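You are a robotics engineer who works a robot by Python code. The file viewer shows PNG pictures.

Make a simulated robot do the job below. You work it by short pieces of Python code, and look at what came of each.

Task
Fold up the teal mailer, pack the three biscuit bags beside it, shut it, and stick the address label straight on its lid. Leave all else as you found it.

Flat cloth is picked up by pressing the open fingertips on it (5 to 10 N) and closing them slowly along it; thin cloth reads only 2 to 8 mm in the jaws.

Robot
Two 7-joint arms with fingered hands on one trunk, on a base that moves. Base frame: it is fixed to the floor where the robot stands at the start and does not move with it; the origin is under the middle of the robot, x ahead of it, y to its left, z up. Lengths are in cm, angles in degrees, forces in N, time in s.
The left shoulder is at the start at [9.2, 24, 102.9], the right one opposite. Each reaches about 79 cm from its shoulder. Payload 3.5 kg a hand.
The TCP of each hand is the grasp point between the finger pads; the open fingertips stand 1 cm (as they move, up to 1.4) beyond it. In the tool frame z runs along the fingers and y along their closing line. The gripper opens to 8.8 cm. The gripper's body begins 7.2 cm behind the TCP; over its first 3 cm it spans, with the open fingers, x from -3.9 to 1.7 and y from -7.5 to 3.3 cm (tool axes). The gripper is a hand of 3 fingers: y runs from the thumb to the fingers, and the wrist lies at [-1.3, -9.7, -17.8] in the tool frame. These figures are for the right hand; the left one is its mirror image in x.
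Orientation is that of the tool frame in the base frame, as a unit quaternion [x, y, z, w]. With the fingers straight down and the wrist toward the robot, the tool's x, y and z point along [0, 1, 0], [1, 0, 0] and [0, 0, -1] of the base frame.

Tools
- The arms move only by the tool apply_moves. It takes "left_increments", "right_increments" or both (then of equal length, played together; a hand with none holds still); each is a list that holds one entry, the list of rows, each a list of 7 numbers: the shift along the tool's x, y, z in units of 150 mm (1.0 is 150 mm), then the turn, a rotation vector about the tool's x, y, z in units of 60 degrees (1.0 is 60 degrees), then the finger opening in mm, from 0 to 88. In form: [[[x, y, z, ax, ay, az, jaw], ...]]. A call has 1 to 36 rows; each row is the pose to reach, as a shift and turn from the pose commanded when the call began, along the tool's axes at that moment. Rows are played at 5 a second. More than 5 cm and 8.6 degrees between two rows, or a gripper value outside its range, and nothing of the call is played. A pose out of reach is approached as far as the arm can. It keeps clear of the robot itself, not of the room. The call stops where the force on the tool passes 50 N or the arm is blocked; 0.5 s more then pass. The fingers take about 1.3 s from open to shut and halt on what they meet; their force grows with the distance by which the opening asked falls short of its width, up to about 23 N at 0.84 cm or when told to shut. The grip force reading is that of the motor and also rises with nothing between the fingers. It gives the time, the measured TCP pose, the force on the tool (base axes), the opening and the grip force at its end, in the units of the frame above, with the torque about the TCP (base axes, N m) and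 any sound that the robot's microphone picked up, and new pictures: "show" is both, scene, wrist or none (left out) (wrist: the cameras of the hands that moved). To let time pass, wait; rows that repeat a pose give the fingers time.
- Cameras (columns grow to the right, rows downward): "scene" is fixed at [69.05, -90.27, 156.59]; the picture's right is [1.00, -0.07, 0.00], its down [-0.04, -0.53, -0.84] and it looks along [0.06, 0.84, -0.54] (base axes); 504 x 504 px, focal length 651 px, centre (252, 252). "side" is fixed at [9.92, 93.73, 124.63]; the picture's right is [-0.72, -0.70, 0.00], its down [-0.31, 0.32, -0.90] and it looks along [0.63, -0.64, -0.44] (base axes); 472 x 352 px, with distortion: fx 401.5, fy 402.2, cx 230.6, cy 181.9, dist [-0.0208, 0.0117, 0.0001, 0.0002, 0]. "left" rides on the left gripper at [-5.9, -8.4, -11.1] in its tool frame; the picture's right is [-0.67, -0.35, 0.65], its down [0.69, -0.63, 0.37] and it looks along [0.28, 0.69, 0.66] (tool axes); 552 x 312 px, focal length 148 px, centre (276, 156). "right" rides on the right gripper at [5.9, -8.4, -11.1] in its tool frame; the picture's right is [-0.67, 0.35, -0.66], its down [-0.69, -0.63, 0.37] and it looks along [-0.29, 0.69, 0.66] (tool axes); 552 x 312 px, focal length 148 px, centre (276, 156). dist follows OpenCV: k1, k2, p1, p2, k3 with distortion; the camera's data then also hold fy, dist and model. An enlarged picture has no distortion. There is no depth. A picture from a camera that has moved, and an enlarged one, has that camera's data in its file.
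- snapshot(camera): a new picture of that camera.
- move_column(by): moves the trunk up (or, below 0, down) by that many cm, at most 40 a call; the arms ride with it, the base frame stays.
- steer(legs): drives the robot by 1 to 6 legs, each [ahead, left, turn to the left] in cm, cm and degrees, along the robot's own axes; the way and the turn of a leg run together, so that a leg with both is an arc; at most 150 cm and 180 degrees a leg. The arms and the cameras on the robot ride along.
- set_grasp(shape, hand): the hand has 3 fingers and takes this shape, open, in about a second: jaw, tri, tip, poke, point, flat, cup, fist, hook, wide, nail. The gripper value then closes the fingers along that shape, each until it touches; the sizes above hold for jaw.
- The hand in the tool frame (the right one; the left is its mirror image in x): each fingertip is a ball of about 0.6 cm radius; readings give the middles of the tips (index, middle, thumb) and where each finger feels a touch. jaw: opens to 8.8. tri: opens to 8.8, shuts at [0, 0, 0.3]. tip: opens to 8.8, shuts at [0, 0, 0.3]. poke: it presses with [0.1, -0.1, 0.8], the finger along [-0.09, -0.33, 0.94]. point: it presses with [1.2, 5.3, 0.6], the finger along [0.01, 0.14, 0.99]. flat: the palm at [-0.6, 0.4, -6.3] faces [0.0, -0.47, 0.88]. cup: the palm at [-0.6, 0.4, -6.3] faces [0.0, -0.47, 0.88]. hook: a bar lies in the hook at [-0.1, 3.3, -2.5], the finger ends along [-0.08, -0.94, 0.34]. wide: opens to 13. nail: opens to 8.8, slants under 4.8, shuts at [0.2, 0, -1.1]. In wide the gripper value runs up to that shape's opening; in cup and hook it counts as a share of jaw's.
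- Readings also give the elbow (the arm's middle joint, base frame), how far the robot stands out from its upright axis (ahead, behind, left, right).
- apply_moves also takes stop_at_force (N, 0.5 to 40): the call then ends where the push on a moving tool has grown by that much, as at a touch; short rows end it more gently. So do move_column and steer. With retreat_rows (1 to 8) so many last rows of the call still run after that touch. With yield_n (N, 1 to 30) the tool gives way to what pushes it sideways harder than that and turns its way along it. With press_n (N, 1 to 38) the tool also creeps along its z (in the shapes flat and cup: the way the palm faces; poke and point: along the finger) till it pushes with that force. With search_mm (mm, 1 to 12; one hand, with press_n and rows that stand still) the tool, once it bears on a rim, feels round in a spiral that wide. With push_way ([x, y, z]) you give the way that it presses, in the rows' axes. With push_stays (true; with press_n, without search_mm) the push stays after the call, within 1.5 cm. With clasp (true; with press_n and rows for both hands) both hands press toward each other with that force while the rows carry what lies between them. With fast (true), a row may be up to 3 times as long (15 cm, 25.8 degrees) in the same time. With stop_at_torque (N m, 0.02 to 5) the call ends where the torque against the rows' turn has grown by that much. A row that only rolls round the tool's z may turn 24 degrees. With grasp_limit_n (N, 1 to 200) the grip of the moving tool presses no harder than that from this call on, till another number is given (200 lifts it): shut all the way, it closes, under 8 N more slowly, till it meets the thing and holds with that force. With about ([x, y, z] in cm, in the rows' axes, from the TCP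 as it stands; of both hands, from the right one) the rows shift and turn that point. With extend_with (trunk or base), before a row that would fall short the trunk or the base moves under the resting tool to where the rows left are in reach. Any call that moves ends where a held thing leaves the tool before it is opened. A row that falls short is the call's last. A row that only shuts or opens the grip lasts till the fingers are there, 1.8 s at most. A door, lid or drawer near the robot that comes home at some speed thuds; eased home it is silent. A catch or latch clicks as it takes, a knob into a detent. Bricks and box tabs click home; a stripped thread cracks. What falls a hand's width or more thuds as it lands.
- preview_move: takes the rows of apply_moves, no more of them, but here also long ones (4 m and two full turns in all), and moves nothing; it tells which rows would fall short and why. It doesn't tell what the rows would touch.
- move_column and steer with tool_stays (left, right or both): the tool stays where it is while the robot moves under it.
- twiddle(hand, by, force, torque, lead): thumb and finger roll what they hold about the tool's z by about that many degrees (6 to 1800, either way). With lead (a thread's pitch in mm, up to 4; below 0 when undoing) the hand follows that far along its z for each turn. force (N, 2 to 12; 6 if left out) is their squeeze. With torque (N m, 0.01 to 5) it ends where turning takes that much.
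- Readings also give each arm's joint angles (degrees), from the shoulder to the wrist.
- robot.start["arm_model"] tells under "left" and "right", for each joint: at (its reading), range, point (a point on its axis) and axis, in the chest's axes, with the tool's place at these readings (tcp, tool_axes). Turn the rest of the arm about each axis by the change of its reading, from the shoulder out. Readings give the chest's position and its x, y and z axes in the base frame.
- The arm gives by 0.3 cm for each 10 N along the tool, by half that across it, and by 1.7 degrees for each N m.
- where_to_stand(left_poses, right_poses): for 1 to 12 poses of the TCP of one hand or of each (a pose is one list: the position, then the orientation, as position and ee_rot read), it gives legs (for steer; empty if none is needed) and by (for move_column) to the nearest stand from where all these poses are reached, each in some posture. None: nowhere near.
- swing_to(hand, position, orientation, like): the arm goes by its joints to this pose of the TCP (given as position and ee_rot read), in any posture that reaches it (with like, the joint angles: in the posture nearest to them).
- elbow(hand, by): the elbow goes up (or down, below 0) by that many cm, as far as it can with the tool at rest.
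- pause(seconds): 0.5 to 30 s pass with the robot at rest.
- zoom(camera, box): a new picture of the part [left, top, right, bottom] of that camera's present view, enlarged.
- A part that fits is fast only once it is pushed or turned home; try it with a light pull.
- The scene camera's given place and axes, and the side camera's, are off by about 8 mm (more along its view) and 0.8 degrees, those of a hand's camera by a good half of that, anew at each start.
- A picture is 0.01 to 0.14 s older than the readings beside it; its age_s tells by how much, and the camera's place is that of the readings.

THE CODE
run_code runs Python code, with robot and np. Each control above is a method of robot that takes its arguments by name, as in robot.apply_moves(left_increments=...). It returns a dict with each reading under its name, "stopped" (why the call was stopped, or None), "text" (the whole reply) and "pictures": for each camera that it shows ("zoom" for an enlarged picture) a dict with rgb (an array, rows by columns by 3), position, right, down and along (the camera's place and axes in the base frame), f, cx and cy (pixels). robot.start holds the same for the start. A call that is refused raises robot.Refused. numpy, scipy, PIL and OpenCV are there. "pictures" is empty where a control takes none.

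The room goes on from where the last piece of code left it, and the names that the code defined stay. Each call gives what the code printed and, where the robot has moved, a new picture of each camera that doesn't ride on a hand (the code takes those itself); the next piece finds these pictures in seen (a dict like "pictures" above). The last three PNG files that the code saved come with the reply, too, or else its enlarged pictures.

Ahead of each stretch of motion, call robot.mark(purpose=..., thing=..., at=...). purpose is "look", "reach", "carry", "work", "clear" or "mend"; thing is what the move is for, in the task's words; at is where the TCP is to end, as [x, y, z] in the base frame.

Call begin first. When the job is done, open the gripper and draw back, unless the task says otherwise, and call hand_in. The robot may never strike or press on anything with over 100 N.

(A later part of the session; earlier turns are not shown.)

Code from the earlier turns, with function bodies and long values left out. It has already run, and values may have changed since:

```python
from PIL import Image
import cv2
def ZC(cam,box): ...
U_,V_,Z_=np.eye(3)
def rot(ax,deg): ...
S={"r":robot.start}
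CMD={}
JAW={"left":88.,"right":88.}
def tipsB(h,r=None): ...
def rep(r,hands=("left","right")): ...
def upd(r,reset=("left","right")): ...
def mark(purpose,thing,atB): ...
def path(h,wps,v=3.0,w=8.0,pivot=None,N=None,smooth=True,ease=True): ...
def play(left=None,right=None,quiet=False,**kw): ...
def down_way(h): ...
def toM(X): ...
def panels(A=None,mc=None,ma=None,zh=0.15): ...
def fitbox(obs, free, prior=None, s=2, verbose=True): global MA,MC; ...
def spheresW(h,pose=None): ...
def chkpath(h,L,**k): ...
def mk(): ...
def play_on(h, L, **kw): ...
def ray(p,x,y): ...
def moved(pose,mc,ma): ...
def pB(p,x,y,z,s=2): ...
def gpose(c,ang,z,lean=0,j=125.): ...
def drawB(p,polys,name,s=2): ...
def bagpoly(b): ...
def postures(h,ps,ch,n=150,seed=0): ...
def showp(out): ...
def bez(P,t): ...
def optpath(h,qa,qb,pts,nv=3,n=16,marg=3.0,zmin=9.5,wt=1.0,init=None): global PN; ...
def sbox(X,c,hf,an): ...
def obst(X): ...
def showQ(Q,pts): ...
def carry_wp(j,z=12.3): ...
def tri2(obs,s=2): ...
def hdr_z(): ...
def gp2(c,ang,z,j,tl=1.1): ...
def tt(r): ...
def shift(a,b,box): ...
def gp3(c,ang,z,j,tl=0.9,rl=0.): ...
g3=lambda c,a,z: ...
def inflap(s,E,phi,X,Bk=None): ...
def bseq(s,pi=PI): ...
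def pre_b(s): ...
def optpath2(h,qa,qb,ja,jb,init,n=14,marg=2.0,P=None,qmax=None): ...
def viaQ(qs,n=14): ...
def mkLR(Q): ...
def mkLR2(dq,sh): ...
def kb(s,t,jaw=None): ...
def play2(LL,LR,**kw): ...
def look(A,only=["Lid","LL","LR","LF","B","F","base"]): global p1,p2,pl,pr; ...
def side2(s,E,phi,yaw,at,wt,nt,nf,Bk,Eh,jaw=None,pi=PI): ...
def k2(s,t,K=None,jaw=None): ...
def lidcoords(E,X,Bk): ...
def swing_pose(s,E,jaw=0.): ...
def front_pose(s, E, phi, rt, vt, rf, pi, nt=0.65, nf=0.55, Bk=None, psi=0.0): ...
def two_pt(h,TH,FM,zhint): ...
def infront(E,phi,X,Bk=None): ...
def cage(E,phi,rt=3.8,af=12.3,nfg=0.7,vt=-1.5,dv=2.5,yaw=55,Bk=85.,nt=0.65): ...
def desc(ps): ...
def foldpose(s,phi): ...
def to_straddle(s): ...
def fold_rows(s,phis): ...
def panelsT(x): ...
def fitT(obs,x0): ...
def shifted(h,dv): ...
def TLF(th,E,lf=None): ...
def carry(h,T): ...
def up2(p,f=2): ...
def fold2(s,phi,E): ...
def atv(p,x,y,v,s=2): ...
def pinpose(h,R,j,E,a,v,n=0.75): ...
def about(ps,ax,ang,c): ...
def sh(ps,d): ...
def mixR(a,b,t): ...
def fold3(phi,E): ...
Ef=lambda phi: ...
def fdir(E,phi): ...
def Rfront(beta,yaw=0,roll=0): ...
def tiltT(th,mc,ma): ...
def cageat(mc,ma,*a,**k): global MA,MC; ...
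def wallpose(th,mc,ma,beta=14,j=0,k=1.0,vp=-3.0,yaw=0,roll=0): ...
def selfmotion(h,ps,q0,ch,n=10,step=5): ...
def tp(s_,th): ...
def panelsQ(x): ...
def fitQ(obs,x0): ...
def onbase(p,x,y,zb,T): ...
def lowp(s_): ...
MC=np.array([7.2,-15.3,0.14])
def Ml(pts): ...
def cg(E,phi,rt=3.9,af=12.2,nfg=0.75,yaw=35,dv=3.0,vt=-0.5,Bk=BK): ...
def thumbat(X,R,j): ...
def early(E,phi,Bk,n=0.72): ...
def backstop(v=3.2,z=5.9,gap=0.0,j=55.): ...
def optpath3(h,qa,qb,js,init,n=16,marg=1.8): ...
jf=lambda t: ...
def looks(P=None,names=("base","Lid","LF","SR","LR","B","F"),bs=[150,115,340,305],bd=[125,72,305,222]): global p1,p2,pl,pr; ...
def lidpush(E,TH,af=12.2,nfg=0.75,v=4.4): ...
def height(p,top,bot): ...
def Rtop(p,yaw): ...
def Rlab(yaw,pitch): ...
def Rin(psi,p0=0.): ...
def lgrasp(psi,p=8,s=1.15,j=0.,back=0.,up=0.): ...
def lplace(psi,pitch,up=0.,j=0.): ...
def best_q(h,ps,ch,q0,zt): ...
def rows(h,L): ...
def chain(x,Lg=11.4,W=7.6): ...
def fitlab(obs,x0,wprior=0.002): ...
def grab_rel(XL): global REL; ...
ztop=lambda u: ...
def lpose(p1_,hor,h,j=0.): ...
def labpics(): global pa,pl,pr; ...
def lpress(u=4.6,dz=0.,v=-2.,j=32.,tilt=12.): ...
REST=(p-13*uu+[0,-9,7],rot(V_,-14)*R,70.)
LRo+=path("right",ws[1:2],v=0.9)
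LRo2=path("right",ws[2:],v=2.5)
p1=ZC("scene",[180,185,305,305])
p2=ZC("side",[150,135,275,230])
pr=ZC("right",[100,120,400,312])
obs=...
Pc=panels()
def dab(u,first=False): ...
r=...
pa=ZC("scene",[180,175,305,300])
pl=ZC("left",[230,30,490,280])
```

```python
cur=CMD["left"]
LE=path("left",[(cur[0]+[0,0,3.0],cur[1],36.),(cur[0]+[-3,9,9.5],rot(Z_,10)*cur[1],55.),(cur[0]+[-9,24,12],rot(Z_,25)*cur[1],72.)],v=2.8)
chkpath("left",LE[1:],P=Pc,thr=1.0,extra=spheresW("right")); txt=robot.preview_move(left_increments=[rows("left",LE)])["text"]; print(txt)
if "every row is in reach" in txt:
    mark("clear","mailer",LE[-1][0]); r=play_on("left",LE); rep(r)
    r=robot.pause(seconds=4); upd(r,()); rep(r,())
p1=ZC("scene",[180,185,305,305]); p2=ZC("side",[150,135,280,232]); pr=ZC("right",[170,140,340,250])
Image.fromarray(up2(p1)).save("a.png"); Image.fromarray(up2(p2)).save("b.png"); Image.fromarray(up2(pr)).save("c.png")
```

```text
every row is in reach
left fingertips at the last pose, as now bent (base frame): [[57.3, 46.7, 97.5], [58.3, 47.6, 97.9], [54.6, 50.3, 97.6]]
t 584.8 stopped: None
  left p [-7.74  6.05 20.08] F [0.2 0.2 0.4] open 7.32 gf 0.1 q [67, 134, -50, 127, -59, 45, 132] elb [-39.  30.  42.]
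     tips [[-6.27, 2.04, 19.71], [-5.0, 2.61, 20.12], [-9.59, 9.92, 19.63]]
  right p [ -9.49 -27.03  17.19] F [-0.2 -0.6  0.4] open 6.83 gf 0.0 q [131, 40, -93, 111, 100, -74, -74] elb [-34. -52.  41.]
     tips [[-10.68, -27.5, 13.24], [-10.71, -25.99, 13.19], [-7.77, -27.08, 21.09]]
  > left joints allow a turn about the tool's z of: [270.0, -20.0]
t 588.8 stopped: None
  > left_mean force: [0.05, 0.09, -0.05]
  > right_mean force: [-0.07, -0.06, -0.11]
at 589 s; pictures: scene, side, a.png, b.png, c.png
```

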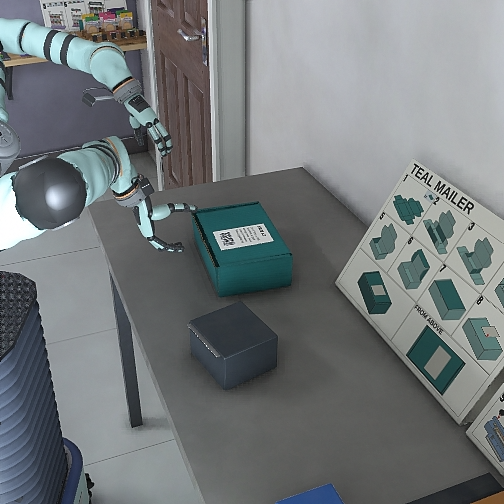

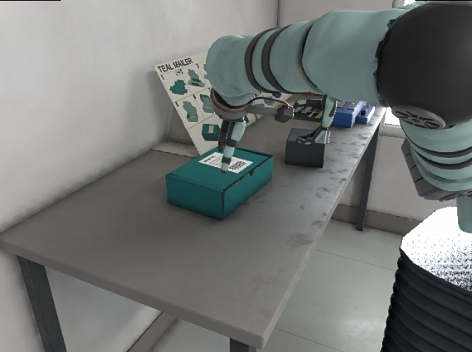

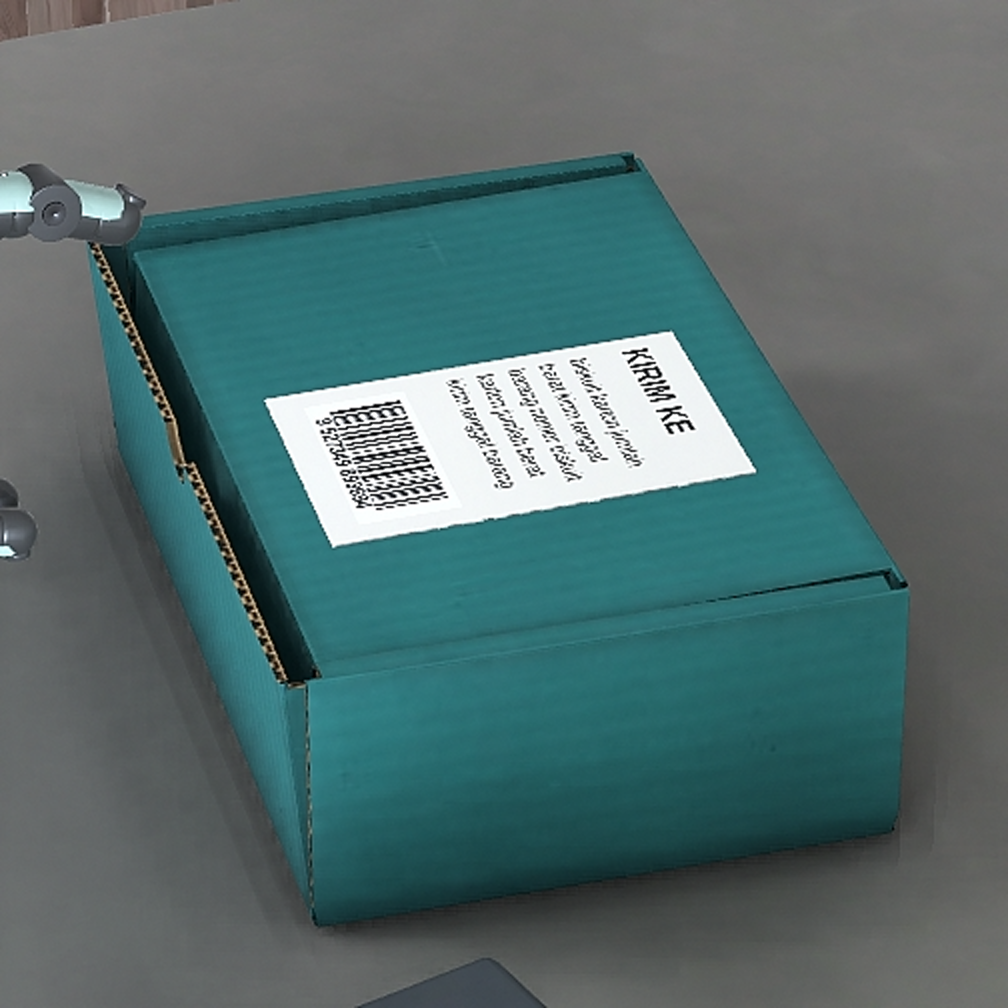

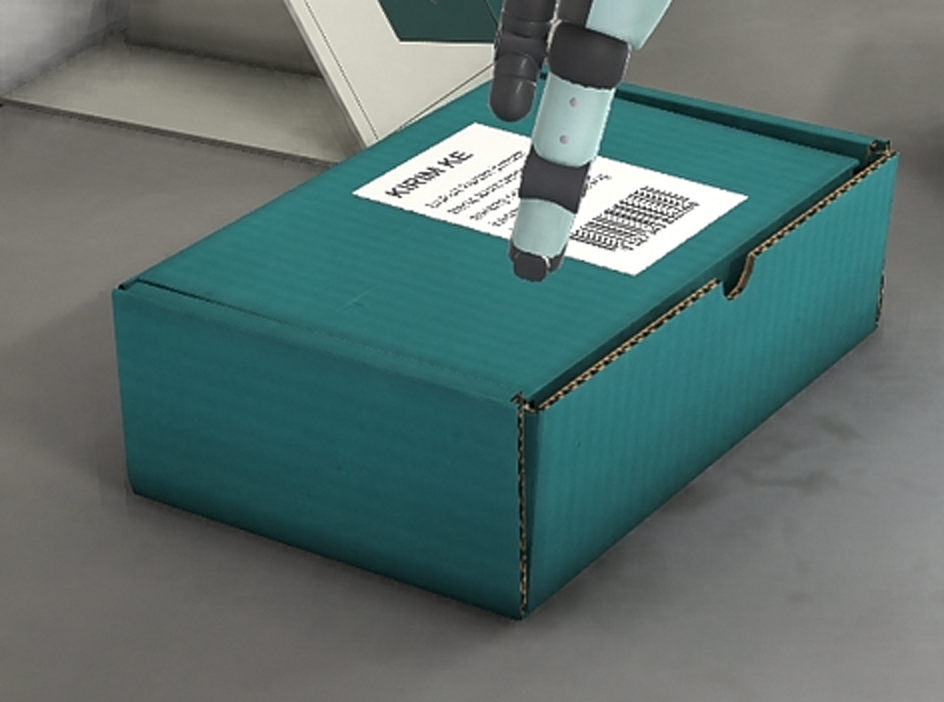

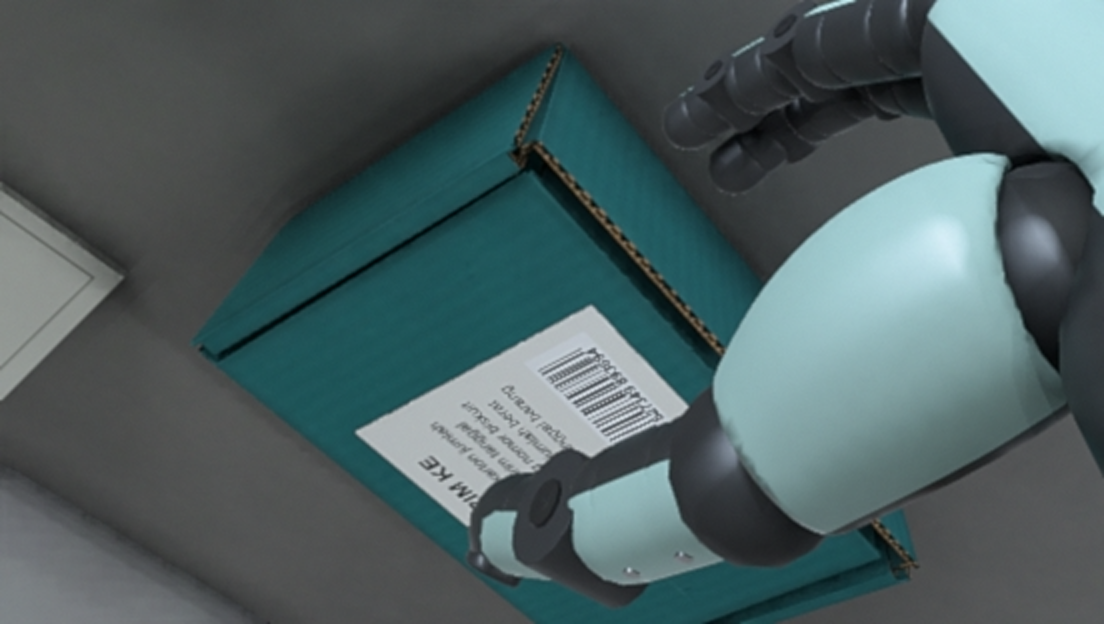

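```python
cur=CMD["right"]; LE=path("right",[(cur[0]+[-6,-1,6],cur[1],80.)],v=2.5)
mark("clear","mailer",LE[-1][0]); r=play_on("right",LE); rep(r,("right",))
MC[2]=0.14
obs=[(p1,313,926,"SR",-7.75,-12),(p1,896,829,"SR",7.75,-12),(p1,908,590,"SR",7.75,-19.3),(p1,306,685,"SR",-7.75,-19.3),(p1,626,154,"SL",7.75,19.3),(p1,134,254,"Lid",29.75,10.9),(p1,281,683,"F",-14.9,-11.7),(p1,890,570,"Lid",14.85,-10.9),
(p2,521,618,"SL",-7.75,12),(p2,131,491,"SL",7.75,12),(p2,112,292,"SL",7.75,19.3),(p2,877,327,"base",-7.6,-12),(p2,899,154,"F",-14.9,-11.7)]
fitbox(obs,["u","v","a","B","Lid","F"]); MC[2]=0
C=[toM(tri2([(p1,*a),(p2,*b)])[0]) for a,b in (((332,547),(749,197)),((264,399),(636,275)),((672,331),(353,192)),((756,472),(472,123)))]; C=np.array(C); print(C.round(2))
print("yaw",np.degrees(np.arctan2(*((C[2]+C[3]-C[0]-C[1])[[1,0]]))).round(2))
now={c:robot.snapshot(camera=c)["pictures"][c]["rgb"] for c in ("scene","side")}
Image.fromarray(np.hstack([robot.start["pictures"]["scene"]["rgb"],now["scene"]])).save("a.png")
Image.fromarray(cv2.resize(np.hstack([robot.start["pictures"]["side"]["rgb"],now["side"]]),None,fx=1.5,fy=1.5,interpolation=cv2.INTER_CUBIC)).save("b.png")
```

```text
t 590.2 stopped: None
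  right p [-15.45 -28.01  23.1 ] F [ 0.7  0.5 -0.5] open 7.89 gf 0.2 q [140, 48, -90, 122, 111, -78, -71] elb [-38. -54.  46.]
     tips [[-16.8, -28.5, 18.75], [-16.85, -26.86, 18.73], [-13.6, -28.05, 27.39]]
  > right joints allow a turn about the tool's z of: [210.0, -120.0]
{'u': np.float64(4.94), 'v': np.float64(-16.03), 'a': np.float64(-4.41), 'B': np.float64(89.07), 'Lid': np.float64(92.41), 'F': np.float64(83.9)} res cm [0.09 0.08 0.06 0.1  0.2  0.02 0.11 0.05 0.11 0.06 0.14 0.17 0.08]
[[-5.57 -5.82  7.33]
 [-5.56  1.79  7.37]
 [ 5.81  1.76  7.74]
 [ 5.85 -5.71  7.69]]
yaw 0.19
at 590 s; pictures: scene, side, a.png, b.png
```

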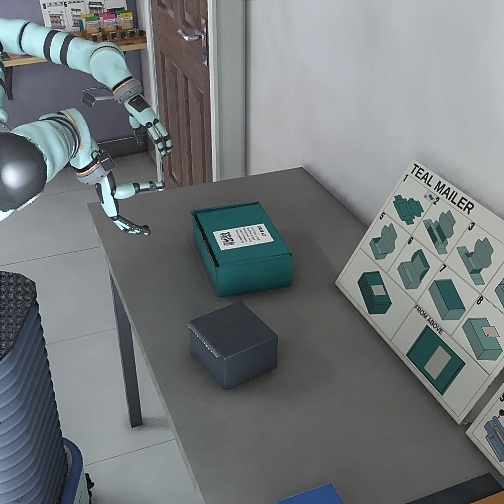

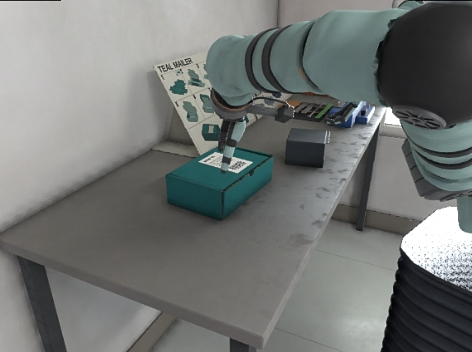

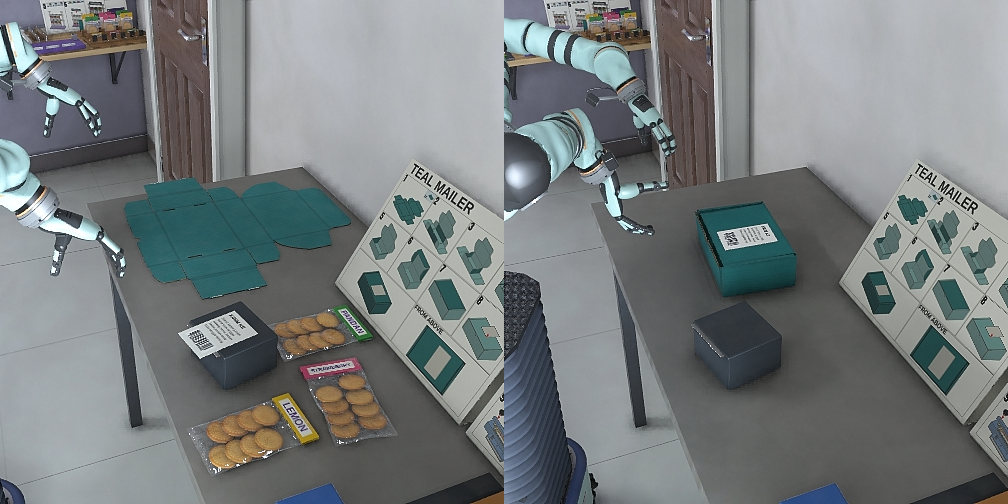

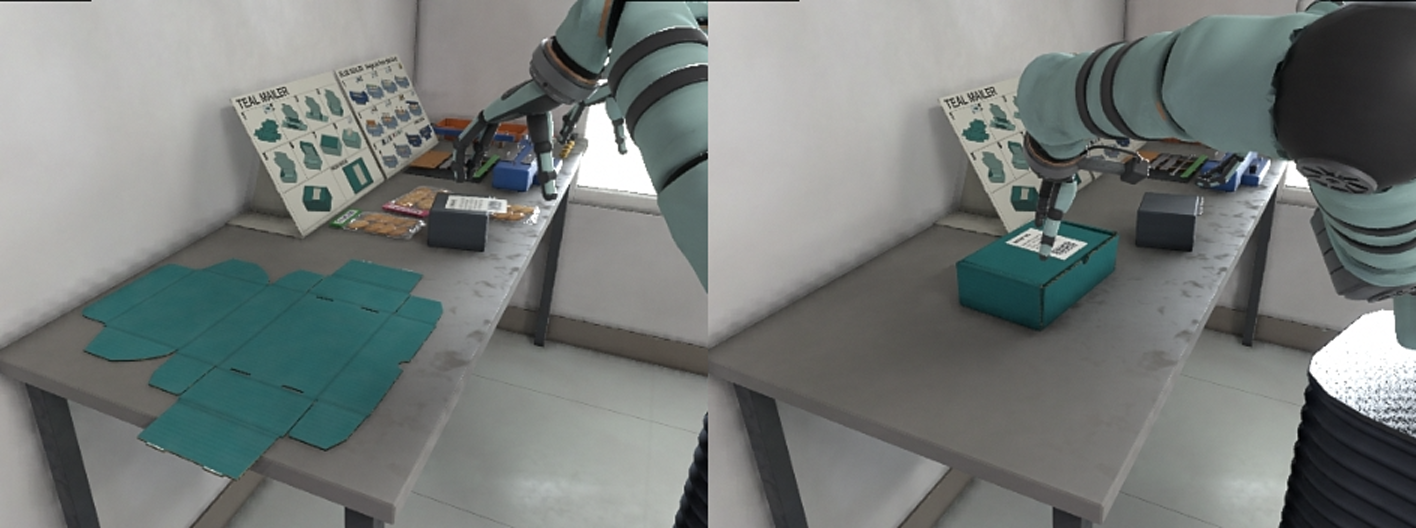

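Request:
hand_in()

```text
Handed in.
```

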